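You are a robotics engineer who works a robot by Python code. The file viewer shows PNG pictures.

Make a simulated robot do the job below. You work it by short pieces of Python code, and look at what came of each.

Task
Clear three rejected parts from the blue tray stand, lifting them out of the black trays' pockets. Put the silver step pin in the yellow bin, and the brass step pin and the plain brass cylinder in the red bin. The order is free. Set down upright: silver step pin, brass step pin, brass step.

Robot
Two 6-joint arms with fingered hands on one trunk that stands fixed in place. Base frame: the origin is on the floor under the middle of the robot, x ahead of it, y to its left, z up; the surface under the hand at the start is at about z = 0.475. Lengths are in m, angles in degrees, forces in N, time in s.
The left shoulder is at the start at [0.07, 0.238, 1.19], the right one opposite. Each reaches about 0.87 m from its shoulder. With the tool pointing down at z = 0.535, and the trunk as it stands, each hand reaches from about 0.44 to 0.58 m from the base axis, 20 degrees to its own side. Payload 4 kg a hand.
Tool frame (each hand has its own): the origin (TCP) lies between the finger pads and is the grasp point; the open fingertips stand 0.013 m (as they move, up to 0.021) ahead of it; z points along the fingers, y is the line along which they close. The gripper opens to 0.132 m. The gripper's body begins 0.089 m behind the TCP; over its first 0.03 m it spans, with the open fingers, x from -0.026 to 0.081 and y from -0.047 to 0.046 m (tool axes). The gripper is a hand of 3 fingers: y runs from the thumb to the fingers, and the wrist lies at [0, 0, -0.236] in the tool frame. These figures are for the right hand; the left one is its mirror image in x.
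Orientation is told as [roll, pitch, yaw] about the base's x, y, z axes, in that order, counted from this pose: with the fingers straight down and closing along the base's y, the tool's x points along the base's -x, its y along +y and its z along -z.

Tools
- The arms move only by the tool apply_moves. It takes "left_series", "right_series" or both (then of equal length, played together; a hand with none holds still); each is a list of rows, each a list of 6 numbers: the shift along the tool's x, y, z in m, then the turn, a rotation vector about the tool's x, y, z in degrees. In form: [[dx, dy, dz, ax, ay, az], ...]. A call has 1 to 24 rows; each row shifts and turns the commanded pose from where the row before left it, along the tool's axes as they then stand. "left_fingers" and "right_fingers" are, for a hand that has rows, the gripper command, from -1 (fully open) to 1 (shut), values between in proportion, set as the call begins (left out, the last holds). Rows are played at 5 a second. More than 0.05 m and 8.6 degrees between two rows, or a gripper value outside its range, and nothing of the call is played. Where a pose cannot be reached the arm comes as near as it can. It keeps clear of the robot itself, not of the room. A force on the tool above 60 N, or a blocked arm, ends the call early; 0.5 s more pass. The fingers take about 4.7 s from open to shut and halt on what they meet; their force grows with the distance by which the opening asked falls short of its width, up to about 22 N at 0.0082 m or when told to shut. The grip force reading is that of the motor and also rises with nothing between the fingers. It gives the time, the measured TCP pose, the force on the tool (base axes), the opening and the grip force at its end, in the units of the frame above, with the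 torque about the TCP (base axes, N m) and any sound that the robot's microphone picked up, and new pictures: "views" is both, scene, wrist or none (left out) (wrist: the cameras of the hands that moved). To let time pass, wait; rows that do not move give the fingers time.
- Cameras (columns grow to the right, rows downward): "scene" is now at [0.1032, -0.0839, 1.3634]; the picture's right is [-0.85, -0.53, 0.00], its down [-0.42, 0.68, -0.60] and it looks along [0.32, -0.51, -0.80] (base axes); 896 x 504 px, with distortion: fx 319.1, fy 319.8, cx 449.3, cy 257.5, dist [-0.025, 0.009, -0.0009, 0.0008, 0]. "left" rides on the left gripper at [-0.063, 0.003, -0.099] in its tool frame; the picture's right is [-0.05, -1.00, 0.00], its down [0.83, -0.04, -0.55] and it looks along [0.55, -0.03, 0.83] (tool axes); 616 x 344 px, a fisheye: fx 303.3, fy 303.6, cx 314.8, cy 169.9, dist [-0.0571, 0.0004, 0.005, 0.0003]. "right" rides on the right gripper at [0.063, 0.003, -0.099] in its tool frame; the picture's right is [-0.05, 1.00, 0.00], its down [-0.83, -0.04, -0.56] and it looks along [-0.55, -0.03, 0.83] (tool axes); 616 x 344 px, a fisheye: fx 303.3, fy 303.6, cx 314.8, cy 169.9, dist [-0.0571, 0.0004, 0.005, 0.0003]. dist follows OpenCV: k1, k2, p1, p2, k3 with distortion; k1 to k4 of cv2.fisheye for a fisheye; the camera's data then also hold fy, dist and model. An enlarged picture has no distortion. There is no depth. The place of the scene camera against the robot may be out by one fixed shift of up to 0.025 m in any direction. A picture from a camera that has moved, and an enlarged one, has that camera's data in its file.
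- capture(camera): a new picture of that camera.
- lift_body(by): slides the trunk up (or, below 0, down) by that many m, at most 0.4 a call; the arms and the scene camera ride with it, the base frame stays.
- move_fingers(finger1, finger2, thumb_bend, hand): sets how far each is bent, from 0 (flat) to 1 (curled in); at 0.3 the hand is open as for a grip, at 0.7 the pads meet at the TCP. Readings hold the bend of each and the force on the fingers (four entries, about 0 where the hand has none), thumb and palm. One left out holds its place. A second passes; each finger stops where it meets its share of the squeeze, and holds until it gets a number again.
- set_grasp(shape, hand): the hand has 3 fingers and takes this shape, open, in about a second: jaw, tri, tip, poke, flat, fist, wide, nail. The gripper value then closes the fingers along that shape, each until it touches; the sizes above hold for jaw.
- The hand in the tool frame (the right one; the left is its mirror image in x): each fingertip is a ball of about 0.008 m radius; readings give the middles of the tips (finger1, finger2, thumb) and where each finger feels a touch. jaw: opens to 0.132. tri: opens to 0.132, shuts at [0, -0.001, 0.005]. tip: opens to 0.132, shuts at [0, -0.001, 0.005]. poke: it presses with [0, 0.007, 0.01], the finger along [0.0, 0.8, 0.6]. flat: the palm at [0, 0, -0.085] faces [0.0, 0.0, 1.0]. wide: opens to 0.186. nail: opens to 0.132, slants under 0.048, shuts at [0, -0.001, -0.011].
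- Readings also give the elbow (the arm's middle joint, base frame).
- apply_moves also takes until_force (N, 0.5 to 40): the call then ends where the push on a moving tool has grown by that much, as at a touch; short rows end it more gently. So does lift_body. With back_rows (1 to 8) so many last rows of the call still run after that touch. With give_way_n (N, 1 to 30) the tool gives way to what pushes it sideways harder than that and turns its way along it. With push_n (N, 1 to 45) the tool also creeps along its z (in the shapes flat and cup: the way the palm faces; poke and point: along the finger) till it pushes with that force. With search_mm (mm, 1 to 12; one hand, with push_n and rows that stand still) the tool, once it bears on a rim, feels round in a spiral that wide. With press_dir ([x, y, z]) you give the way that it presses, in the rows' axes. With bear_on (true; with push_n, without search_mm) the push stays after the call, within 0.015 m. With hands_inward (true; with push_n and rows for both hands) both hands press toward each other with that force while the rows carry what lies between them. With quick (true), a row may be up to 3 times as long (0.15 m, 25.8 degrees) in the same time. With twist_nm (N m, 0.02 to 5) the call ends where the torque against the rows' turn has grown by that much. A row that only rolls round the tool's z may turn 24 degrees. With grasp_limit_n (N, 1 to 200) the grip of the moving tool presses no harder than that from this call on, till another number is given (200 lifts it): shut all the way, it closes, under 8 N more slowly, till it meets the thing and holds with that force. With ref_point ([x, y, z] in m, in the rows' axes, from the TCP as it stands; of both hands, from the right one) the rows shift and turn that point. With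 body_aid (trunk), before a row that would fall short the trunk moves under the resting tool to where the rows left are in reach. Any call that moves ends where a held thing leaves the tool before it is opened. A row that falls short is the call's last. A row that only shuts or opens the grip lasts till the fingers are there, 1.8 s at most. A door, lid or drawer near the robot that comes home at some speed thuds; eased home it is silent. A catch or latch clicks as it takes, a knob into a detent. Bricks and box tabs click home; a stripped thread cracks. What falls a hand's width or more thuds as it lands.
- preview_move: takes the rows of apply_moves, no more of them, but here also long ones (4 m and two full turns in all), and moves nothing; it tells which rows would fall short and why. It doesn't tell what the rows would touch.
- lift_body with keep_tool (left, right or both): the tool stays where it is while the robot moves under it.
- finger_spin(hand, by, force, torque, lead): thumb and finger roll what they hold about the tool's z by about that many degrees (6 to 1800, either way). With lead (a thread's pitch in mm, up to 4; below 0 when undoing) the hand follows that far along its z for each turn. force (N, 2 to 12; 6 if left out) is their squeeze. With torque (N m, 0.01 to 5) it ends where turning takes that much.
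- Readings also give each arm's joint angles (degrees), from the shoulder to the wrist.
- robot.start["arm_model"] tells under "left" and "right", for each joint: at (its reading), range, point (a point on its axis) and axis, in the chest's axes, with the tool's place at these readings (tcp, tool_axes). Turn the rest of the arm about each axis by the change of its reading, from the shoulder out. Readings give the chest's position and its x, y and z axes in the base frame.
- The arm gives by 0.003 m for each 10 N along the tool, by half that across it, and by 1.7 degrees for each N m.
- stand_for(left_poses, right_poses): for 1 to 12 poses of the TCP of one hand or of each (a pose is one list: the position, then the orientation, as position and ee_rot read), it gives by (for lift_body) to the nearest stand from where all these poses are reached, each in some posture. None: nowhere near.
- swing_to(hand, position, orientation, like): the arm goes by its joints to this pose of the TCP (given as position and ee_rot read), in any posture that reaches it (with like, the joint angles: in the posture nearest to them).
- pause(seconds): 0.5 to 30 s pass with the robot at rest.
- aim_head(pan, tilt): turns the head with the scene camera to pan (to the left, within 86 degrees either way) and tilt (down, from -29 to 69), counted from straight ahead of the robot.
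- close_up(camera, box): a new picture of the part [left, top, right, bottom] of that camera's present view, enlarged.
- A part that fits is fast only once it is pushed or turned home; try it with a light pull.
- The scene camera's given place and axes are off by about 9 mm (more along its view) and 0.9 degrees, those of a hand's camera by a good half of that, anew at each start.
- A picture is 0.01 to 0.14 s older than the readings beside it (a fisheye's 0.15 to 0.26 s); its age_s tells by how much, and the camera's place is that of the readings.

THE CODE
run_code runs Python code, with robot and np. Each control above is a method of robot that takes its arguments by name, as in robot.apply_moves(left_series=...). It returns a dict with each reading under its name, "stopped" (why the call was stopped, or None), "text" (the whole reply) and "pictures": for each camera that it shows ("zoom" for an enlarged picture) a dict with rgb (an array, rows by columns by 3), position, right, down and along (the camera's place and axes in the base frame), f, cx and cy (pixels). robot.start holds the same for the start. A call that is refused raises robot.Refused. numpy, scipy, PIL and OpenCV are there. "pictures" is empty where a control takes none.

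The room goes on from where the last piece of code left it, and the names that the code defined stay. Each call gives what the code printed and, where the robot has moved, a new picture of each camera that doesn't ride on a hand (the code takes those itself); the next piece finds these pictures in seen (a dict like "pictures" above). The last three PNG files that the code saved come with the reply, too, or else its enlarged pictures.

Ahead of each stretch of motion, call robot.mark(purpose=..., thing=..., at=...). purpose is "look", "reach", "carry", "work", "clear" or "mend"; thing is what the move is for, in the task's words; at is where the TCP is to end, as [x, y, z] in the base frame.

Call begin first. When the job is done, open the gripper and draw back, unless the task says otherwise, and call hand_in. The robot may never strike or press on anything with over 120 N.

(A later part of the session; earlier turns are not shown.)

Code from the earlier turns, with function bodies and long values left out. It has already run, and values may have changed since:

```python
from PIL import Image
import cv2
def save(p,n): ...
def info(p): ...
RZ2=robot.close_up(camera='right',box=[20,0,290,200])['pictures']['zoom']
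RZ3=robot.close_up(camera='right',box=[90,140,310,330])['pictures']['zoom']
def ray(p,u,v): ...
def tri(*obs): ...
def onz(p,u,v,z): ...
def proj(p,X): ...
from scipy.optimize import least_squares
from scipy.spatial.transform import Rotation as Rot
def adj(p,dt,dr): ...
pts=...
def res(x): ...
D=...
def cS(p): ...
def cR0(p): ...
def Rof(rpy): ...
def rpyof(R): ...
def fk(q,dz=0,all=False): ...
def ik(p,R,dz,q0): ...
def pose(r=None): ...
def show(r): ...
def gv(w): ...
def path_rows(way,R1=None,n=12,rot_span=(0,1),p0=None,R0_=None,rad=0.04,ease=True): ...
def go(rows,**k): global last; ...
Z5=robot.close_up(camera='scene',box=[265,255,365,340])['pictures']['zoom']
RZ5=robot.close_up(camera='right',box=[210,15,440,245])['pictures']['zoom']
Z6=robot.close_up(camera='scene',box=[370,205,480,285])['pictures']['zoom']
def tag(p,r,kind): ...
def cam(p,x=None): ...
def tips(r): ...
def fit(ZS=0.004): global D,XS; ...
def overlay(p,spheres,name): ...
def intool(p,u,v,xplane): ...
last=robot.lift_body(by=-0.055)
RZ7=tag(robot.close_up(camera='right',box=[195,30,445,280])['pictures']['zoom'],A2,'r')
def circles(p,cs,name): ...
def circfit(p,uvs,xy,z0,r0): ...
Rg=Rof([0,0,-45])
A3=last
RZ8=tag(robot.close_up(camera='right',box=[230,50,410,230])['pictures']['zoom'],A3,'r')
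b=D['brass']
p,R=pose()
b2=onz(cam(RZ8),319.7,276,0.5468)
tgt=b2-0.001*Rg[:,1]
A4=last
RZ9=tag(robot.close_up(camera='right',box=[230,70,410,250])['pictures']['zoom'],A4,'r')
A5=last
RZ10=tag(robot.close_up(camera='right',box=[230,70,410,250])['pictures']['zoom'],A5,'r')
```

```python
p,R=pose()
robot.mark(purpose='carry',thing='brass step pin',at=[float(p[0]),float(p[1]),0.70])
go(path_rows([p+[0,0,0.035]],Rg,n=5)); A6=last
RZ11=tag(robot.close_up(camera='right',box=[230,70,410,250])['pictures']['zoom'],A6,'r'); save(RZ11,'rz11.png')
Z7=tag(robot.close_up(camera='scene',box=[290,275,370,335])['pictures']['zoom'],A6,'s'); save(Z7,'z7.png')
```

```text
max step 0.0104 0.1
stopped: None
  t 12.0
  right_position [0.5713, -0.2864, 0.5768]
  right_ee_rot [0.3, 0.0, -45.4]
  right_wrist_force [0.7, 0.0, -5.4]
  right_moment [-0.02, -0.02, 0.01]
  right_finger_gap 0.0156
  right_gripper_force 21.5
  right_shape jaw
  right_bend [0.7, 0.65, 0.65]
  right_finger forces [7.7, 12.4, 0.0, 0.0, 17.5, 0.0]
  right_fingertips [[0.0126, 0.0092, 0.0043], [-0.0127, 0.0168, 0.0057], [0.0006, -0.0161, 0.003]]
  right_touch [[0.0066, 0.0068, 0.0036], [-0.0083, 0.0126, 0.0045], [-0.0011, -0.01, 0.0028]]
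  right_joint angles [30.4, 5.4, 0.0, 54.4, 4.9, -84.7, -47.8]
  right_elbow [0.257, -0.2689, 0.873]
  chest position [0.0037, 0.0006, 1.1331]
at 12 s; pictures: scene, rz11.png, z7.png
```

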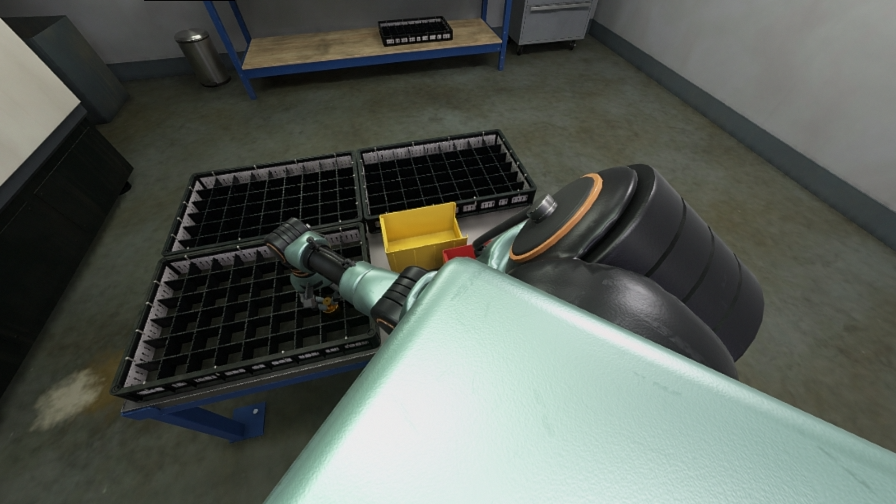

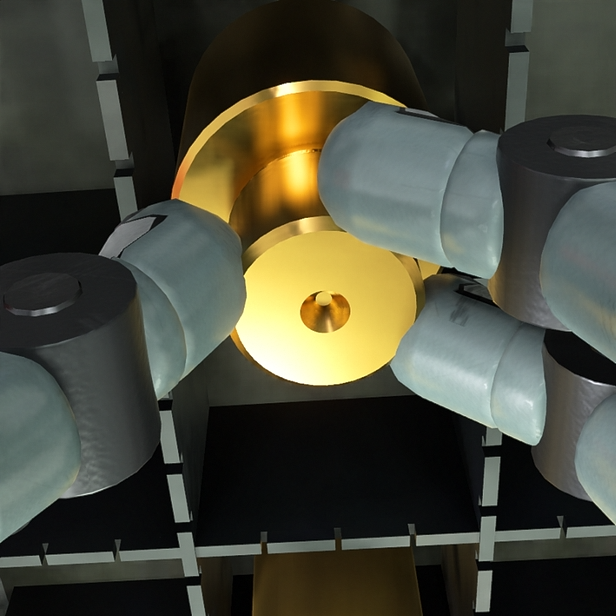

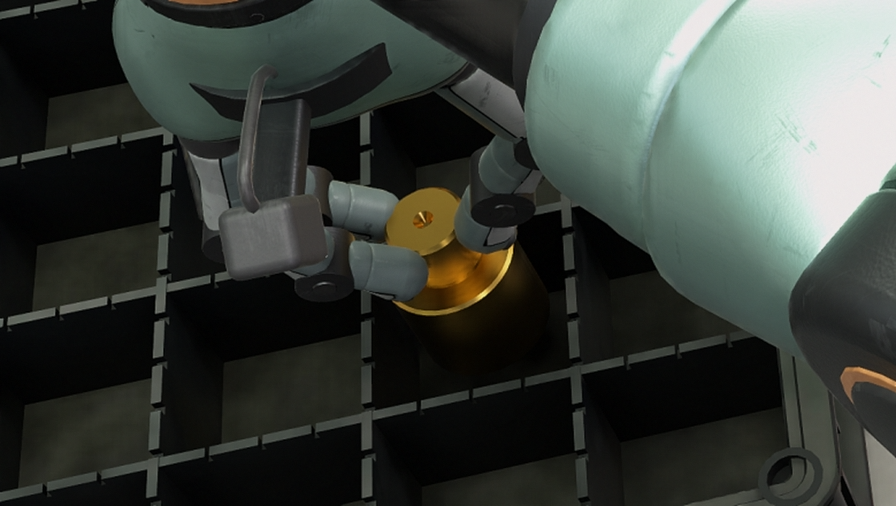

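```python
ZR=0.602
RB={n:onz(cam(RZ2),u,v,ZR) for n,(u,v) in dict(fl=(133,189),fr=(137,428),bl=(515,486),br=(437,594)).items()}; print(RB)
YB={n:onz(cam(Z6),u,v,ZR) for n,(u,v) in dict(bl=(221,377),br=(181,146),fl=(713,283),fr=(638,64)).items()}; print(YB, onz(cam(RZ3),158,131,ZR))
print('red br from scene',onz(cam(Z6),561,364,ZR))
def frame(Bn):
    o=(Bn['bl']+Bn['br'])/2; a=(Bn['fl']+Bn['fr'])/2-o; L=np.linalg.norm(a); a/=L; l=np.array([a[1],-a[0],0]); print(o,a,l,L,np.linalg.norm(Bn['bl']-Bn['br']),np.degrees(np.arctan2(a[0],-a[1]))); return o,a,l
ro,ra,rl=frame(RB); yo,ya,yl=frame(YB)
q=np.array(last['right_joint angles'])
for sl in [(0.15,0.025),(0.09,-0.022),(0.09,0.025),(0.15,-0.022)]:
    X=ro+sl[0]*ra+sl[1]*rl; print(sl,X)
    for dz in (0.0,0.03,0.06):
        for z in (0.70,0.54):
            qq,e,er=ik(np.array([X[0],X[1],z]),Rg,dz,[-20,70,0,80,60,-70,-40]); print('   ',dz,z,np.round(qq),round(e,4),round(er,1))
```

```text
{'fl': array([ 0.1304, -0.6286,  0.602 ]), 'fr': array([ 0.2322, -0.7268,  0.602 ]), 'bl': array([ 0.2901, -0.461 ,  0.602 ]), 'br': array([ 0.3968, -0.562 ,  0.602 ])}
{'bl': array([ 0.526 , -0.4768,  0.602 ]), 'br': array([ 0.6299, -0.581 ,  0.602 ]), 'fl': array([ 0.359 , -0.6379,  0.602 ]), 'fr': array([ 0.4617, -0.745 ,  0.602 ])} [ 0.3677 -0.6487  0.602 ]
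red br from scene [ 0.3962 -0.5613  0.602 ]
[ 0.3434 -0.5115  0.602 ] [-0.6983 -0.7158  0.    ] [-0.7158  0.6983  0.    ] 0.23214804397590807 0.1469029177013439 -44.29378817330438
[ 0.5779 -0.5289  0.602 ] [-0.7177 -0.6963  0.    ] [-0.6963  0.7177  0.    ] 0.2334453209297709 0.14709437908468512 -45.86882819556375
(0.15, 0.025) [ 0.2208 -0.6014  0.602 ]
    0.0 0.7 [-52.  90.   0.  84. 100. -52. -57.] 0.0125 13.5
    0.0 0.54 [-23.  49.   0.  64.  62. -52. -70.] 0.0 0.0
    0.03 0.7 [-58.  90.   0.  86.  99. -39. -55.] 0.0079 6.9
    0.03 0.54 [-17.  44.   0.  55.  59. -51. -76.] 0.0 0.0
    0.06 0.7 [-57.  83.   0.  87.  88. -33. -51.] 0.0 0.0
    0.06 0.54 [ -9.  39.   0.  42.  57. -48. -84.] 0.0 0.0
(0.09, -0.022) [ 0.2963 -0.5913  0.602 ]
    0.0 0.7 [-47.  90.   0.  89.  91. -44. -47.] 0.0019 1.8
    0.0 0.54 [ -7.  43.   0.  57.  52. -59. -71.] 0.0 0.0
    0.03 0.7 [-33.  72.   0.  86.  75. -56. -50.] 0.0 0.0
    0.03 0.54 [ -1.  39.   0.  45.  49. -56. -77.] 0.0 0.0
    0.06 0.7 [-25.  62.   0.  81.  67. -61. -54.] 0.0 0.0
    0.06 0.54 [  9.  35.   0.  28.  48. -50. -87.] 0.0 0.0
(0.09, 0.025) [ 0.2627 -0.5585  0.602 ]
    0.0 0.7 [-49.  90.   0.  95.  86. -50. -38.] 0.0077 8.0
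    0.0 0.54 [-19.  44.   0.  69.  52. -57. -62.] 0.0 0.0
    0.03 0.7 [-55.  90.   0.  95.  83. -37. -36.] 0.002 1.6
    0.03 0.54 [-14.  40.   0.  61.  49. -55. -68.] 0.0 0.0
    0.06 0.7 [-39.  70.   0.  91.  69. -51. -43.] 0.0 0.0
    0.06 0.54 [ -7.  36.   0.  49.  48. -52. -74.] 0.0 0.0
(0.15, -0.022) [ 0.2544 -0.6342  0.602 ]
    0.0 0.7 [-51.  90.   0.  79. 104. -47. -63.] 0.0064 6.5
    0.0 0.54 [-10.  47.   0.  50.  61. -55. -79.] 0.0 0.0
    0.03 0.7 [-57.  90.   0.  81. 103. -34. -61.] 0.0003 0.2
    0.03 0.54 [ -2.  42.   0.  37.  58. -53. -88.] 0.0 0.0
    0.06 0.7 [-35.  69.   0.  76.  79. -51. -62.] 0.0 0.0
    0.06 0.54 [  14.   38.    0.   11.   57.  -44. -103.] 0.0015 1.3
at 12 s; pictures: none, as the robot has not moved
```

```python
PA=ro+0.15*ra+0.022*rl; PB=ro+0.097*ra-0.022*rl; print(PA,PB)
q=np.array(last['right_joint angles'])
for t in np.linspace(0,1,11):
    X=(1-t)*np.array([0.571,-0.286,0.69])+t*np.array([PA[0],PA[1],0.688]); q,e,er=ik(X,Rg,0.065,q); print(X,np.round(q),round(e,4),round(er,1))
robot.mark(purpose='carry',thing='brass step pin',at=[float(PA[0]),float(PA[1]),0.542])
last=robot.lift_body(by=0.12); show(last); A7=last
RZ12=tag(robot.close_up(camera='right',box=[220,50,420,250])['pictures']['zoom'],A7,'r'); save(RZ12,'rz12.png')
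Z8=tag(robot.close_up(camera='scene',box=[290,275,370,335])['pictures']['zoom'],A7,'s'); save(Z8,'z8.png')
```

```text
[ 0.2229 -0.6035  0.602 ] [ 0.2914 -0.5963  0.602 ]
[ 0.571 -0.286  0.69 ] [ 31.   5.   0.  51.   5. -83. -48.] 0.0 0.0
[ 0.5362 -0.3178  0.6898] [ 23.   9.   0.  63.   9. -86. -49.] 0.0 0.0
[ 0.5014 -0.3495  0.6896] [ 17.  14.   0.  71.  14. -88. -50.] 0.0 0.0
[ 0.4666 -0.3813  0.6894] [ 10.  20.   0.  77.  20. -88. -49.] 0.0 0.0
[ 0.4318 -0.413   0.6892] [  4.  27.   0.  82.  27. -87. -48.] 0.0 0.0
[ 0.397  -0.4448  0.689 ] [ -3.  34.   0.  86.  34. -83. -47.] 0.0 0.0
[ 0.3622 -0.4765  0.6888] [-10.  41.   0.  88.  42. -78. -46.] 0.0 0.0
[ 0.3273 -0.5083  0.6886] [-18.  49.   0.  89.  50. -71. -46.] 0.0 0.0
[ 0.2925 -0.54    0.6884] [-26.  57.   0.  88.  58. -63. -47.] 0.0 0.0
[ 0.2577 -0.5718  0.6882] [-35.  65.   0.  86.  67. -53. -49.] 0.0 0.0
[ 0.2229 -0.6035  0.688 ] [-45.  71.   0.  83.  78. -43. -54.] 0.0 0.0
stopped: None
  t 14.0
  right_position [0.5717, -0.2878, 0.6973]
  right_ee_rot [0.3, 0.0, -45.4]
  right_wrist_force [0.6, -0.2, -4.7]
  right_moment [0.01, 0.07, -0.03]
  right_finger_gap 0.0155
  right_gripper_force 21.9
  right_shape jaw
  right_bend [0.7, 0.65, 0.65]
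  right_finger forces [7.6, 12.8, 0.0, 0.0, 17.5, 0.1]
  right_fingertips [[0.0126, 0.0092, 0.0043], [-0.0127, 0.0168, 0.0057], [0.0006, -0.0161, 0.003]]
  right_touch [[0.007, 0.0064, 0.0046], [-0.0091, 0.0125, 0.0055], [-0.001, -0.0102, 0.0035]]
  right_joint angles [30.5, 5.4, 0.0, 54.2, 4.9, -84.5, -47.8]
  right_elbow [0.2572, -0.2688, 0.9945]
  chest position [0.004, -0.0018, 1.2535]
at 14 s; pictures: scene, rz12.png, z8.png
```

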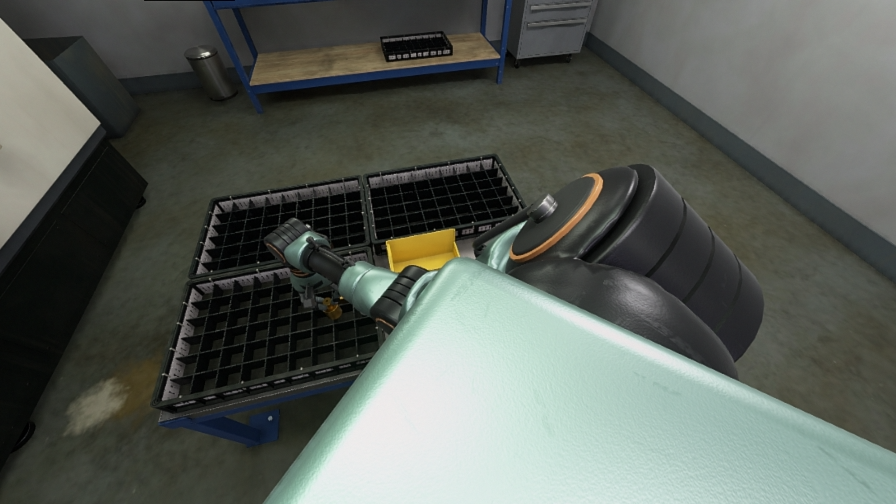

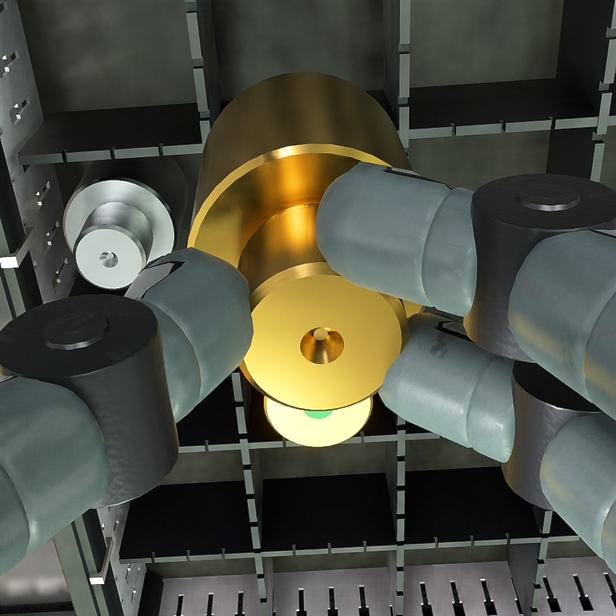

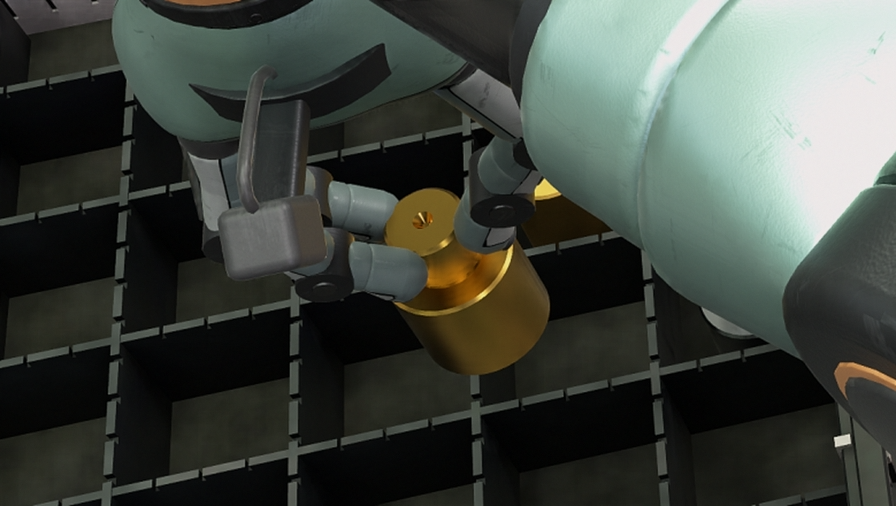

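```python
def pinpose(tops,foots,L0=0.065,r=0.0197):
    T,e=tri(*[(cam(p),u,v) for p,u,v in tops]); print('top',T,e)
    offs={}
    for p,u,v in tops:
        o,d=ray(cam(p),u,v); offs[id(p)]=o+d*((T-o)@d)-T
    def f(x):
        a=np.array([x[0],x[1],-1.]); a/=np.linalg.norm(a); out=[]
        for p,u,v in foots:
            C=T+offs[id(p)]+a*x[2]; o,d=ray(cam(p),u,v); X=o+d*((C-o)@a)/(d@a); out.append((np.linalg.norm(X-C)-r)/0.0003)
        return out+[(x[2]-L0)/0.001]
    s=least_squares(f,[0,0,L0]); a=np.array([s.x[0],s.x[1],-1.]); a/=np.linalg.norm(a); print(s.x,s.fun.round(1),'lean',np.degrees(np.arccos(-a[2])))
    return T,a
T,a=pinpose([(RZ12,322,346),(Z8,423,220)],[(RZ12,303,72),(RZ12,240,96),(RZ12,370,100),(Z8,475,374),(Z8,546,325),(Z8,440,364),(Z8,520,359)],L0=0.064)
print('standing reference:')
pinpose([(RZ7,274,207)] + [(RZ5,259.5,210.5),(Z5,581,370)],[(RZ7,280,84),(RZ7,235,105),(RZ7,322,108)],L0=0.064)
p,R=pose(); print(R.T@(T-p),R.T@a)
print('silver pred',proj(cam(RZ12),D['silver']), onz(cam(RZ12),108,259,0.5465))
```

```text
top [ 0.575  -0.2879  0.7001] [0.0006, 0.0006]
[-0.0325  0.006   0.0622] [ 1.6 -0.2  0.3 -1.3 -0.5 -0.7  0.1 -1.8] lean 1.8920226550548471
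standing reference:
top [ 0.5722 -0.2864  0.5479] [0.0003, 0.0003, 0.0001]
[ 0.0084 -0.0017  0.0641] [ 0.5 -0.3 -0.4  0.1] lean 0.4904086063102102
[-0.0024  0.0023 -0.0028] [ 0.027  -0.0242  0.9993]
silver pred [[104.087  256.6222]] [ 0.5678 -0.374   0.5465]
at 14 s; pictures: none, as the robot has not moved
```

```python
def align(a,b):
    v=np.cross(a,b); s_=np.linalg.norm(v); return Rot.from_rotvec(v/s_*np.arctan2(s_,a@b)).as_matrix()
Rp=Rot.from_euler('z',1,degrees=True).as_matrix()@align(a,np.array([0,0,-1.]))@R; print(rpyof(Rp))
off=R.T@(T-p); tA=PA-Rp@off; tA[2]=0.69
rows=path_rows([tA],Rp,n=20)
pv=robot.preview_move(right_series=rows); print(pv['text'])
if 'every row is in reach' in pv['text']:
    go(rows); A8=last
    R2=tag(robot.capture(camera='right')['pictures']['right'],A8,'r')
    def polys(p,ps,name,sc=2):
        im=cv2.resize(np.array(p['rgb']).astype(np.uint8),None,fx=sc,fy=sc); c=cam(p)
        for P in ps:
            P=np.array(P); Q=np.concatenate([np.linspace(P[i],P[(i+1)%len(P)],20) for i in range(len(P))])
            cv2.polylines(im,[np.round(proj(c,Q)*sc).astype(np.int32)],True,(0,255,255),1)
        Image.fromarray(im).save(name)
    polys(R2,[[RB[k] for k in('bl','br','fr','fl')],[YB[k] for k in('bl','br','fr','fl')]],'o1.png')
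```

```text
[  1.3852  -1.55   -44.4147]
max step 0.0353 0.16
every row is in reach
right fingertips at the last pose, as now bent (base frame): [[0.217, -0.588, 0.689], [0.24, -0.599, 0.689], [0.208, -0.614, 0.69]]
stopped: None
  t 19.0
  right_position [0.2185, -0.6031, 0.6933]
  right_ee_rot [1.1, -1.4, -44.4]
  right_wrist_force [0.7, 0.3, -4.8]
  right_moment [0.01, 0.01, 0.0]
  right_finger_gap 0.0146
  right_gripper_force 22.2
  right_shape jaw
  right_bend [0.69, 0.65, 0.65]
  right_finger forces [7.3, 13.3, 0.0, 0.0, 17.9, 0.0]
  right_fingertips [[0.012, 0.0089, 0.005], [-0.0127, 0.0168, 0.0057], [0.0006, -0.0161, 0.003]]
  right_touch [[0.0068, 0.0078, 0.004], [-0.0089, 0.0122, 0.0057], [-0.0012, -0.0097, 0.003]]
  right_joint angles [-53.0, 77.2, 0.0, 86.1, 82.2, -34.5, -51.9]
  right_elbow [0.0332, -0.5506, 1.189]
  chest position [0.0024, -0.0023, 1.2539]
at 19 s; pictures: scene, o1.png
```

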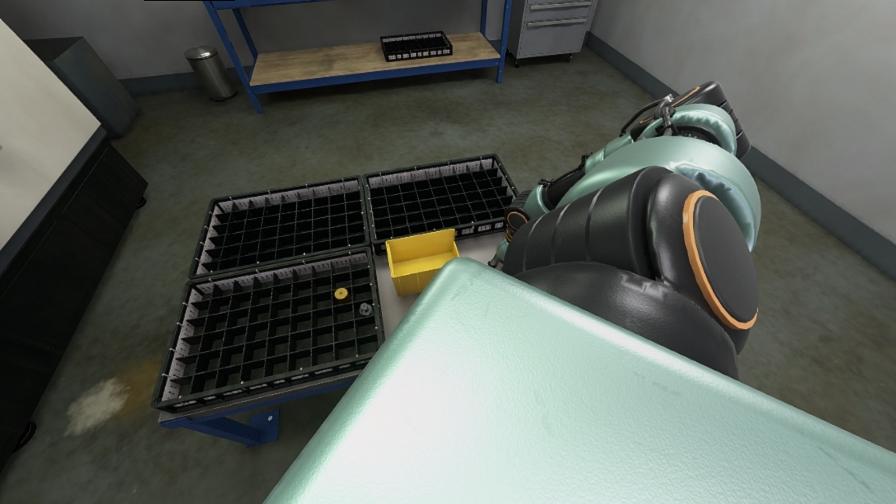

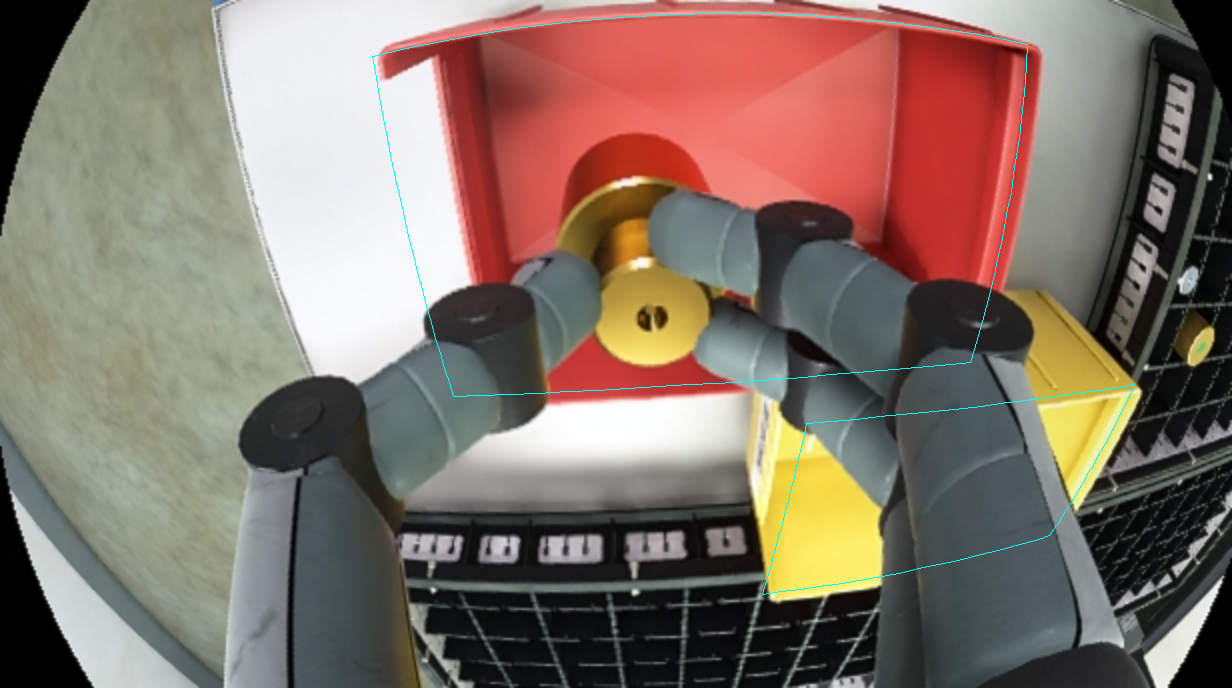

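```python
Z9=tag(robot.close_up(camera='scene',box=[315,270,395,335])['pictures']['zoom'],A8,'s')
rows=path_rows([[tA[0],tA[1],0.555]],Rp,n=10)
pv=robot.preview_move(right_series=rows); print(pv['text'])
assert 'every row is in reach' in pv['text']
go(rows)
assert last['stopped'] is None
go(path_rows([[tA[0],tA[1],0.532]],Rp,n=12,ease=False),until_force=4); A9=last
R3=tag(robot.capture(camera='right')['pictures']['right'],A9,'r'); polys(R3,[],'o1.png')
```

```text
max step 0.0205 0.05
every row is in reach
right fingertips at the last pose, as now bent (base frame): [[0.219, -0.589, 0.549], [0.241, -0.6, 0.55], [0.21, -0.615, 0.551]]
stopped: None
  t 21.5
  right_position [0.2206, -0.6037, 0.5529]
  right_ee_rot [1.6, -1.7, -44.3]
  right_wrist_force [-0.6, 0.1, -4.9]
  right_moment [0.01, 0.02, -0.02]
  right_finger_gap 0.0144
  right_gripper_force 22.1
  right_shape jaw
  right_bend [0.7, 0.65, 0.65]
  right_finger forces [7.3, 13.2, 0.0, 0.0, 17.8, 0.0]
  right_fingertips [[0.012, 0.0089, 0.005], [-0.0127, 0.0168, 0.0057], [0.0006, -0.0161, 0.003]]
  right_touch [[0.0074, 0.0068, 0.0042], [-0.0093, 0.0114, 0.0058], [-0.0015, -0.0101, 0.0038]]
  right_joint angles [-13.5, 41.1, 0.0, 47.9, 60.5, -46.4, -83.1]
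  right_elbow [0.0435, -0.4483, 1.0092]
  chest position [0.0025, -0.0019, 1.2539]
max step 0.0017 0.04
stopped: stopped in row 10 (right hand): the force on the tool changed by as much as was asked; the commanded pose now lies on the row's line, as far along as the tool got
  t 23.9
  right_position [0.221, -0.6044, 0.5417]
  right_ee_rot [1.3, -1.4, -44.3]
  right_wrist_force [-0.9, 0.0, -4.0]
  right_moment [0.03, 0.01, 0.01]
  right_finger_gap 0.0145
  right_gripper_force 21.3
  right_shape jaw
  right_bend [0.7, 0.65, 0.65]
  right_finger forces [7.4, 14.0, 0.1, 0.0, 18.3, 0.0]
  right_fingertips [[0.0123, 0.0095, 0.0044], [-0.0123, 0.0161, 0.0045], [0.0006, -0.0161, 0.003]]
  right_touch [[0.0068, 0.0065, 0.0051], [-0.0087, 0.0118, 0.0049], [-0.0006, -0.0096, 0.0038]]
  right_joint angles [-10.2, 39.5, 0.0, 42.9, 59.8, -45.8, -86.1]
  right_elbow [0.0543, -0.4423, 1.0059]
  chest position [0.0014, -0.001, 1.2542]
at 24 s; pictures: scene, o1.png
```

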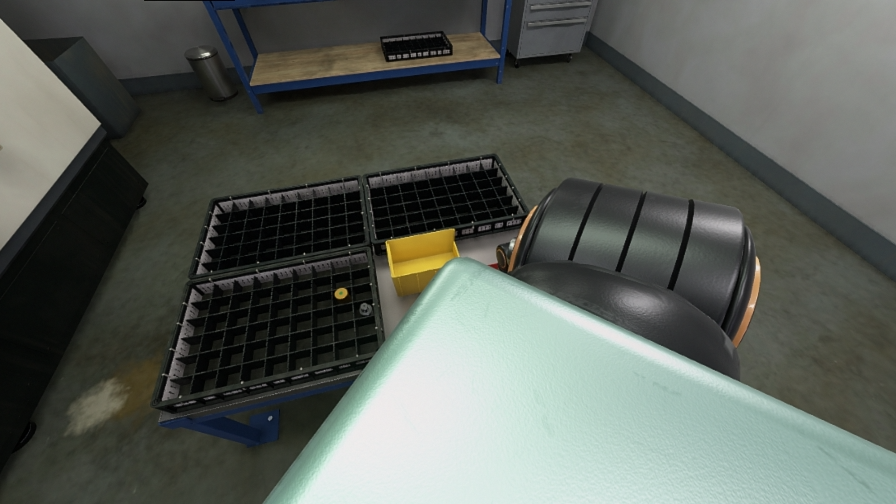

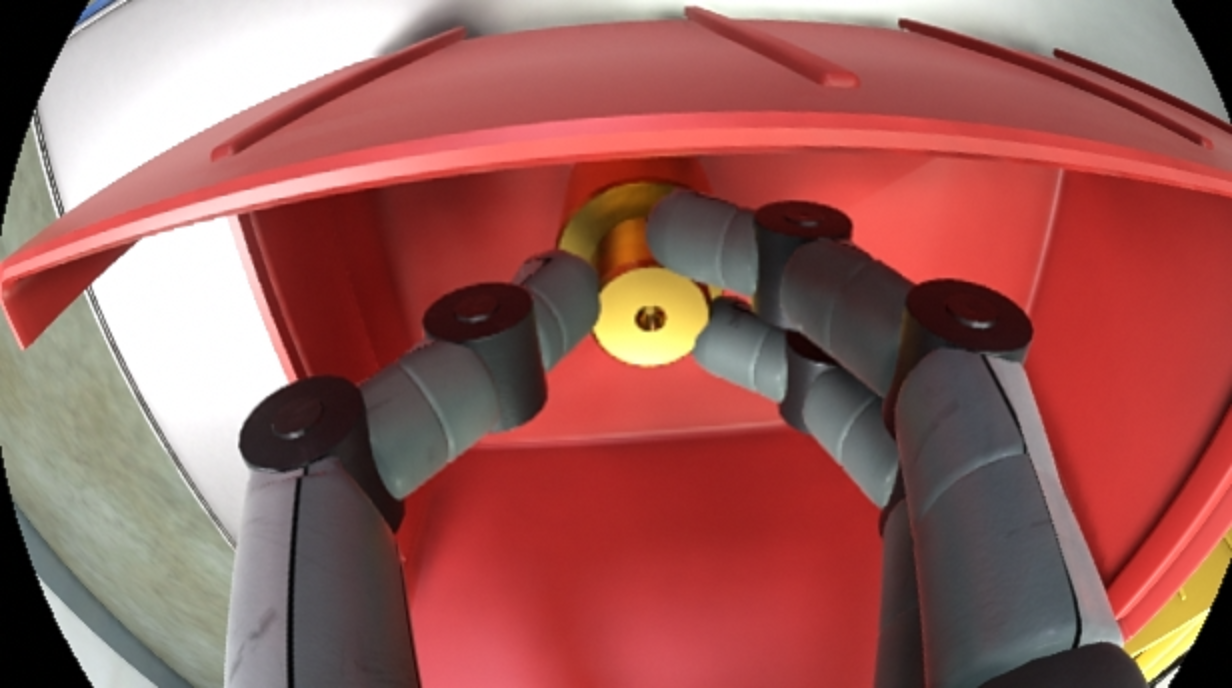

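```python
p,R=pose()
robot.mark(purpose='clear',thing='brass step pin',at=[float(p[0]),float(p[1]),0.65])
go([[0,0,0.001,0,0,0]]+[[0,0,0,0,0,0]]*5,right_fingers=gv(0.034)); A10=last
R4=tag(robot.capture(camera='right')['pictures']['right'],A10,'r'); polys(R4,[],'o1.png')
save(Z9,'z9.png')
```

```text
stopped: None
  t 26.0
  right_position [0.2192, -0.6027, 0.5427]
  right_ee_rot [1.3, -1.7, -44.2]
  right_wrist_force [-0.1, 0.7, -0.1]
  right_mean force [0.05, -0.05, 0.09]
  right_moment [-0.02, 0.02, 0.02]
  right_finger_gap 0.0357
  right_gripper_force 0.0
  right_shape jaw
  right_bend [0.6, 0.59, 0.59]
  right_finger forces [0.1, 0.0, 0.0, 0.0, 0.0, 0.0]
  right_fingertips [[0.0119, 0.0247, 0.0057], [-0.0123, 0.0246, 0.0051], [-0.0007, -0.0256, 0.0044]]
  right_joint angles [-10.1, 39.4, 0.0, 42.6, 59.9, -45.5, -86.4]
  right_elbow [0.0563, -0.442, 1.0053]
  chest position [0.0011, -0.0011, 1.2546]
at 26 s; pictures: scene, o1.png, z9.png
```

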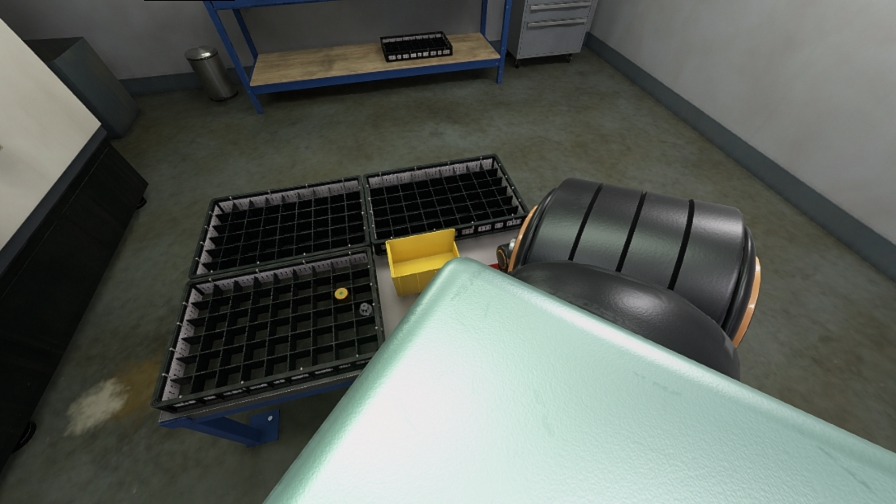

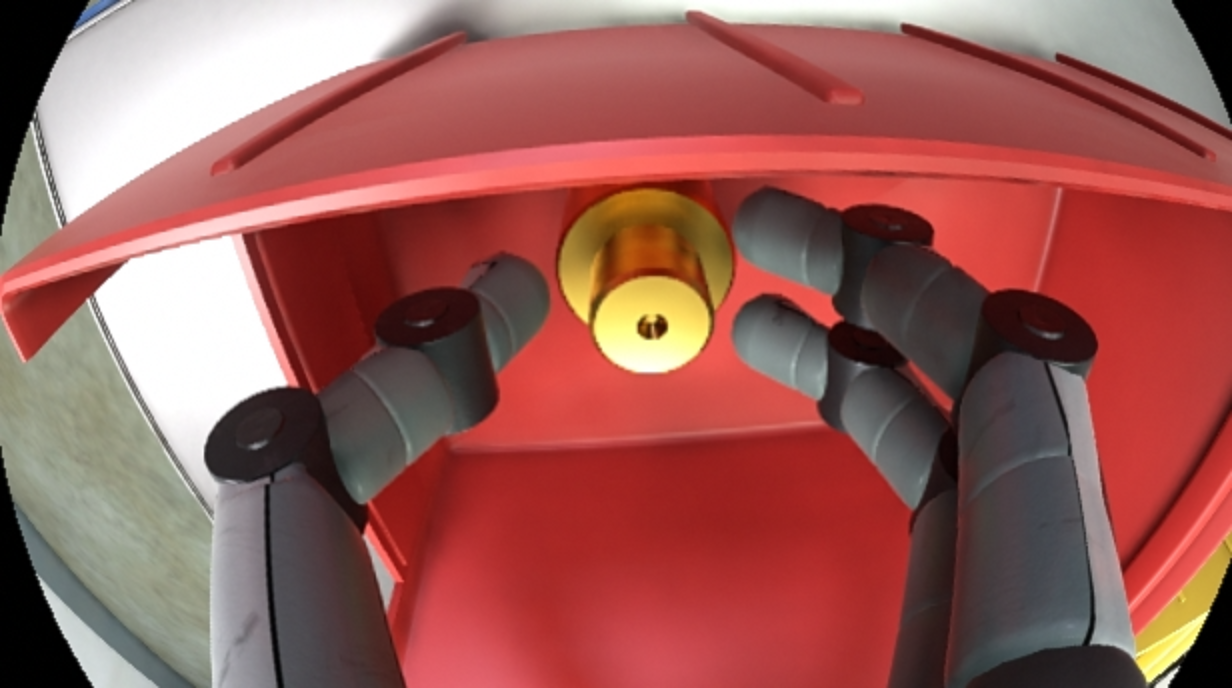

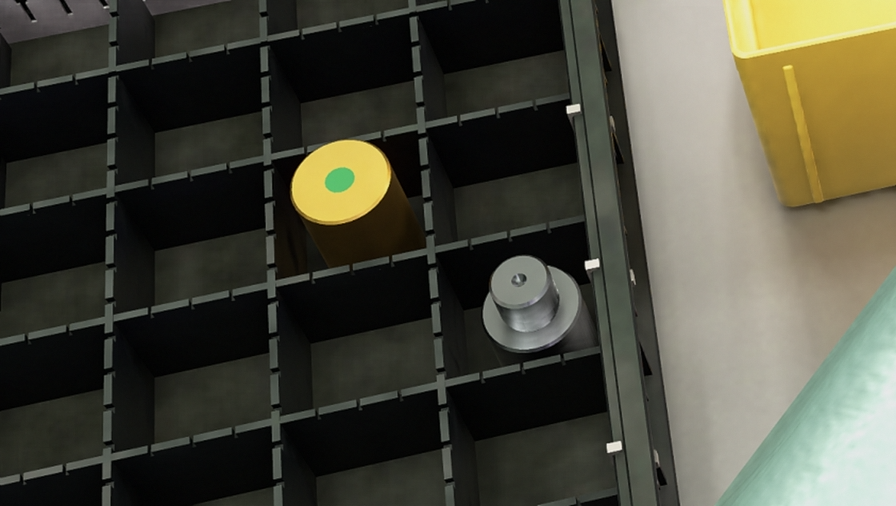

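```python
pts['silver']+=[(RZ12,108,259),(Z9,519,280)]; pts['cyl']+=[(Z9,339.5,180)]
pts['brass']+=[(RZ8,319.7,276),(RZ9,317.3,296)]
fit()
sv=D['silver']; Rs_=Rof([0,0,45]); p,R=pose()
rows=path_rows([[p[0],p[1],0.66],[sv[0],sv[1],0.72]],Rs_,n=24,rot_span=(0.32,1),rad=0.04)
print(path_rows.pos[5:11])
pv=robot.preview_move(right_series=rows); print(pv['text'])
assert 'every row is in reach' in pv['text']
robot.mark(purpose='reach',thing='silver step pin',at=[float(sv[0]),float(sv[1]),0.72])
go(rows); B1=last
RZ13=tag(robot.close_up(camera='right',box=[210,0,440,230])['pictures']['zoom'],B1,'r')
circles(RZ13,[(sv,.0115),([sv[0],sv[1],.526],.0195),(D['cyl'],.02)],'o1.png')
```

```text
25.343447617621006 [-0.007  -0.0199 -0.019 ] [ 0.1524 -0.5051 -1.2524] [-0.0056 -0.0035 -0.0021] [-0.8335  0.3687  0.4891]
cyl [ 0.657  -0.3716  0.5491] [0.001  0.001  0.0019]
silver [ 0.5674 -0.3739  0.5452] [0.0009 0.0008 0.0019]
brass [ 0.5724 -0.2864  0.5459] [0.0009 0.0007 0.0017]
clip1 [ 0.4859 -0.3347  0.5536] [0.0027 0.0011 0.0033]
clip2 [ 0.5417 -0.3917  0.5535] [0.0033 0.0009 0.0035]
clip3 [ 0.5931 -0.4441  0.5545] [0.004  0.0012 0.0036]
g1 [ 0.5694 -0.3269  0.5336] [0.0008 0.0007 0.0017]
g2 [ 0.6121 -0.37    0.5335] [0.0008 0.0008 0.0018]
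g3 [ 0.6143 -0.2825  0.5341] [0.001  0.0008 0.0018]
g4 [ 0.5266 -0.284   0.5327] [0.0009 0.0007 0.0017]
g5 [ 0.6578 -0.3261  0.5336] [0.001  0.0008 0.0018]
ring1 [ 0.438  -0.2844  0.5531] [0.0018 0.0012 0.0025]
ring2 [ 0.6956 -0.5459  0.5529] [0.0034 0.0017 0.0026]
ring3 [ 1.1106 -0.148   0.5531] [0.0068 0.0029 0.0029]
y1 [ 0.5252 -0.477   0.6026] [0.003  0.0012 0.003 ]
y2 [ 0.6292 -0.5812  0.6014] [0.0039 0.0021 0.0032]
yb [ 0.5255 -0.4809  0.4768] [0.0029 0.0013 0.0033]
max step 0.0328 8.17
[[ 0.2192 -0.6027  0.6016]
 [ 0.2194 -0.6026  0.6248]
 [ 0.226  -0.5983  0.6491]
 [ 0.2455 -0.5854  0.664 ]
 [ 0.2702 -0.5692  0.6688]
 [ 0.2962 -0.5521  0.6733]]
every row is in reach
right fingertips at the last pose, as now bent (base frame): [[0.544, -0.367, 0.714], [0.561, -0.35, 0.714], [0.588, -0.395, 0.714]]
stopped: None
  t 31.9
  right_position [0.5697, -0.3754, 0.7193]
  right_ee_rot [0.3, 0.0, 44.7]
  right_wrist_force [-0.7, -0.1, 1.1]
  right_moment [0.0, -0.01, 0.0]
  right_finger_gap 0.0357
  right_gripper_force 0.0
  right_shape jaw
  right_bend [0.6, 0.59, 0.59]
  right_finger forces [0.0, 0.0, 0.0, 0.1, 0.0, 0.0]
  right_fingertips [[0.0119, 0.0247, 0.0057], [-0.0123, 0.0246, 0.0051], [-0.0007, -0.0256, 0.0044]]
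  right_joint angles [32.1, 15.1, 0.0, 53.0, 12.9, -86.2, -143.7]
  right_elbow [0.2597, -0.3216, 1.0077]
  chest position [0.0037, -0.0011, 1.2543]
at 32 s; pictures: scene, o1.png
```

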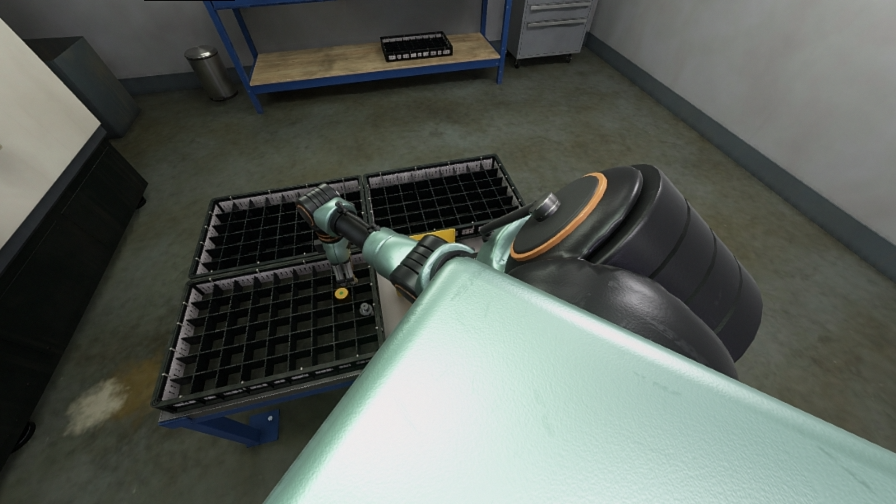

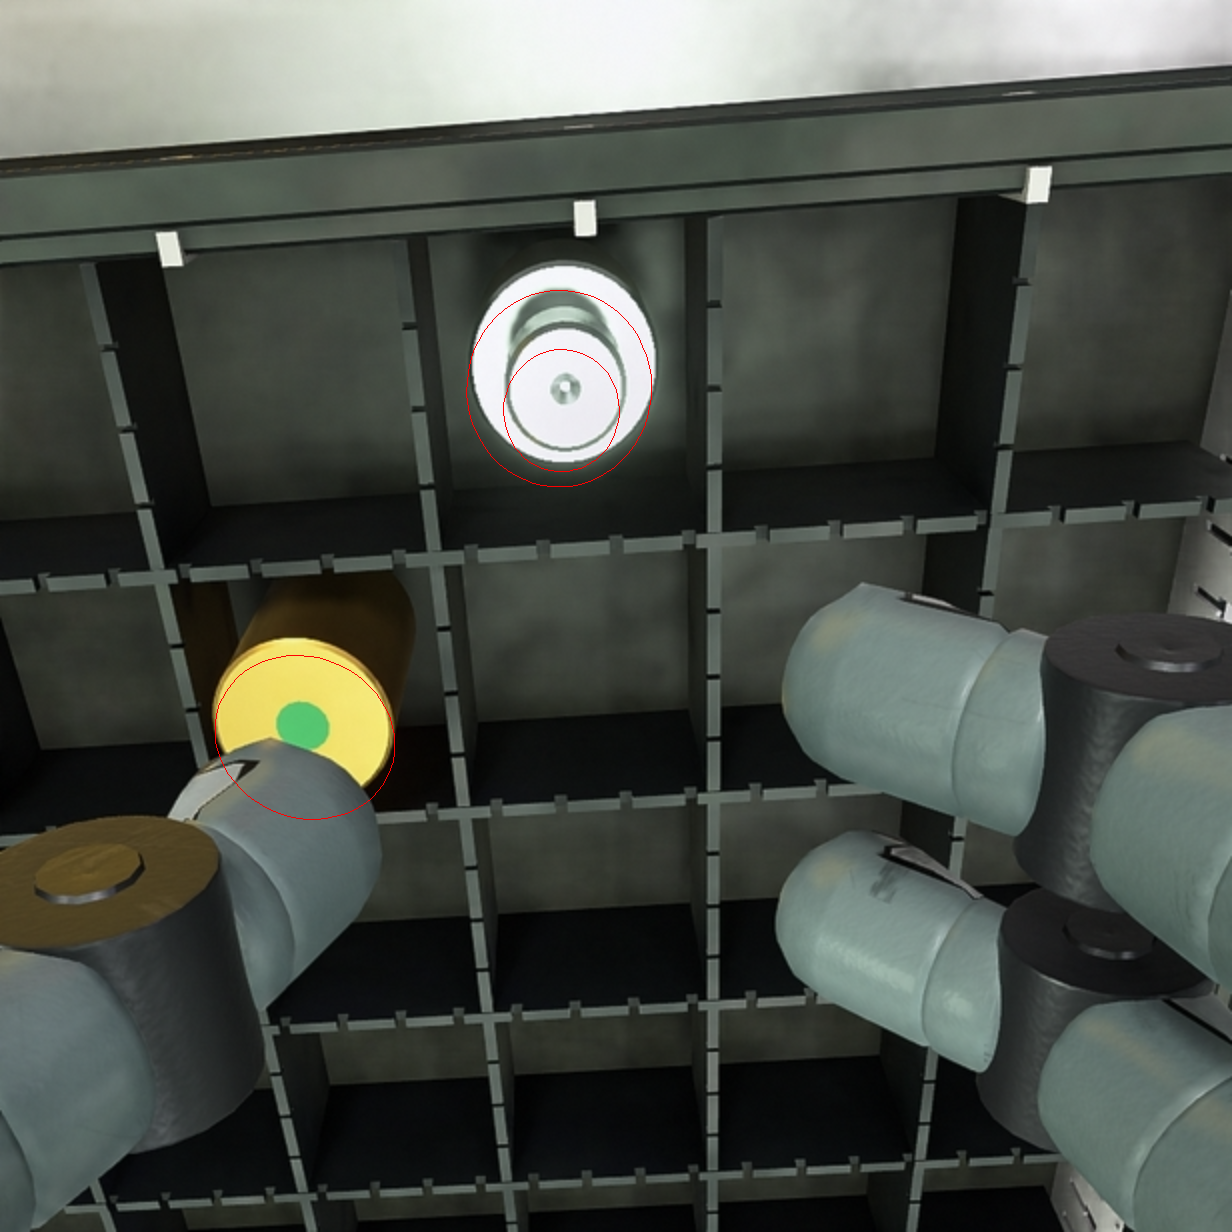

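```python
for n,uv in dict(silver=(282.5,194),cyl=(151,362.5),g1=(357,270),g2=(217,278.5),g3=(356.5,398.5),g5=(231.5,404.5),g4=(498.5,259.5),clip1=(519,92),clip2=(292,109),clip3=(85,124)).items(): pts[n].append((RZ13,*uv))
robot.mark(purpose='reach',thing='silver step pin',at=[float(sv[0]),float(sv[1]),0.542])
last=robot.lift_body(by=-0.125); show(last); B2=last
RZ14=tag(robot.close_up(camera='right',box=[220,30,420,230])['pictures']['zoom'],B2,'r')
fit(); sv=D['silver']
circles(RZ14,[(sv,.0115),([sv[0],sv[1],.526],.0195),(D['cyl'],.02)],'o1.png')
```

```text
stopped: None
  t 34.0
  right_position [0.5702, -0.3755, 0.595]
  right_ee_rot [0.3, 0.0, 44.7]
  right_wrist_force [-0.4, -0.1, 0.4]
  right_moment [-0.04, 0.0, 0.02]
  right_finger_gap 0.0357
  right_gripper_force 0.0
  right_shape jaw
  right_bend [0.6, 0.59, 0.59]
  right_finger forces [0.1, 0.0, 0.1, 0.1, 0.0, 0.1]
  right_fingertips [[0.0119, 0.0247, 0.0057], [-0.0123, 0.0246, 0.0051], [-0.0007, -0.0256, 0.0044]]
  right_joint angles [32.2, 15.1, 0.0, 52.8, 12.9, -86.1, -143.7]
  right_elbow [0.258, -0.3205, 0.8837]
  chest position [0.0024, -0.0003, 1.1288]
37.50567224152615 [-0.0018 -0.0151 -0.0197] [-0.301  -0.1896 -1.3087] [-0.0078 -0.004   0.0002] [-0.5257  0.3781  0.4929]
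cyl [ 0.6572 -0.3739  0.5473] [0.0006 0.0005 0.0013]
silver [ 0.5669 -0.3761  0.5446] [0.0005 0.0004 0.0014]
brass [ 0.5729 -0.2886  0.5439] [0.0005 0.0004 0.0014]
clip1 [ 0.4852 -0.3373  0.5538] [0.0006 0.0005 0.0014]
clip2 [ 0.5417 -0.3938  0.5529] [0.0006 0.0005 0.0016]
clip3 [ 0.594  -0.4463  0.5532] [0.0008 0.0006 0.0019]
g1 [ 0.5697 -0.3293  0.5319] [0.0004 0.0004 0.0012]
g2 [ 0.6126 -0.3726  0.5316] [0.0004 0.0005 0.0012]
g3 [ 0.6144 -0.2849  0.5323] [0.0004 0.0003 0.0013]
g4 [ 0.5269 -0.2863  0.5314] [0.0004 0.0003 0.0012]
g5 [ 0.6576 -0.3285  0.5318] [0.0005 0.0004 0.0013]
ring1 [ 0.4392 -0.2868  0.5512] [0.0015 0.001  0.0022]
ring2 [ 0.6974 -0.548   0.5511] [0.0034 0.0016 0.0023]
ring3 [ 1.1071 -0.1511  0.5509] [0.0066 0.0024 0.0026]
y1 [ 0.5263 -0.4785  0.6015] [0.0029 0.0011 0.0027]
y2 [ 0.6302 -0.5827  0.6007] [0.0038 0.0021 0.0029]
yb [ 0.5254 -0.4828  0.4774] [0.0029 0.0012 0.0033]
at 34 s; pictures: scene, o1.png
```

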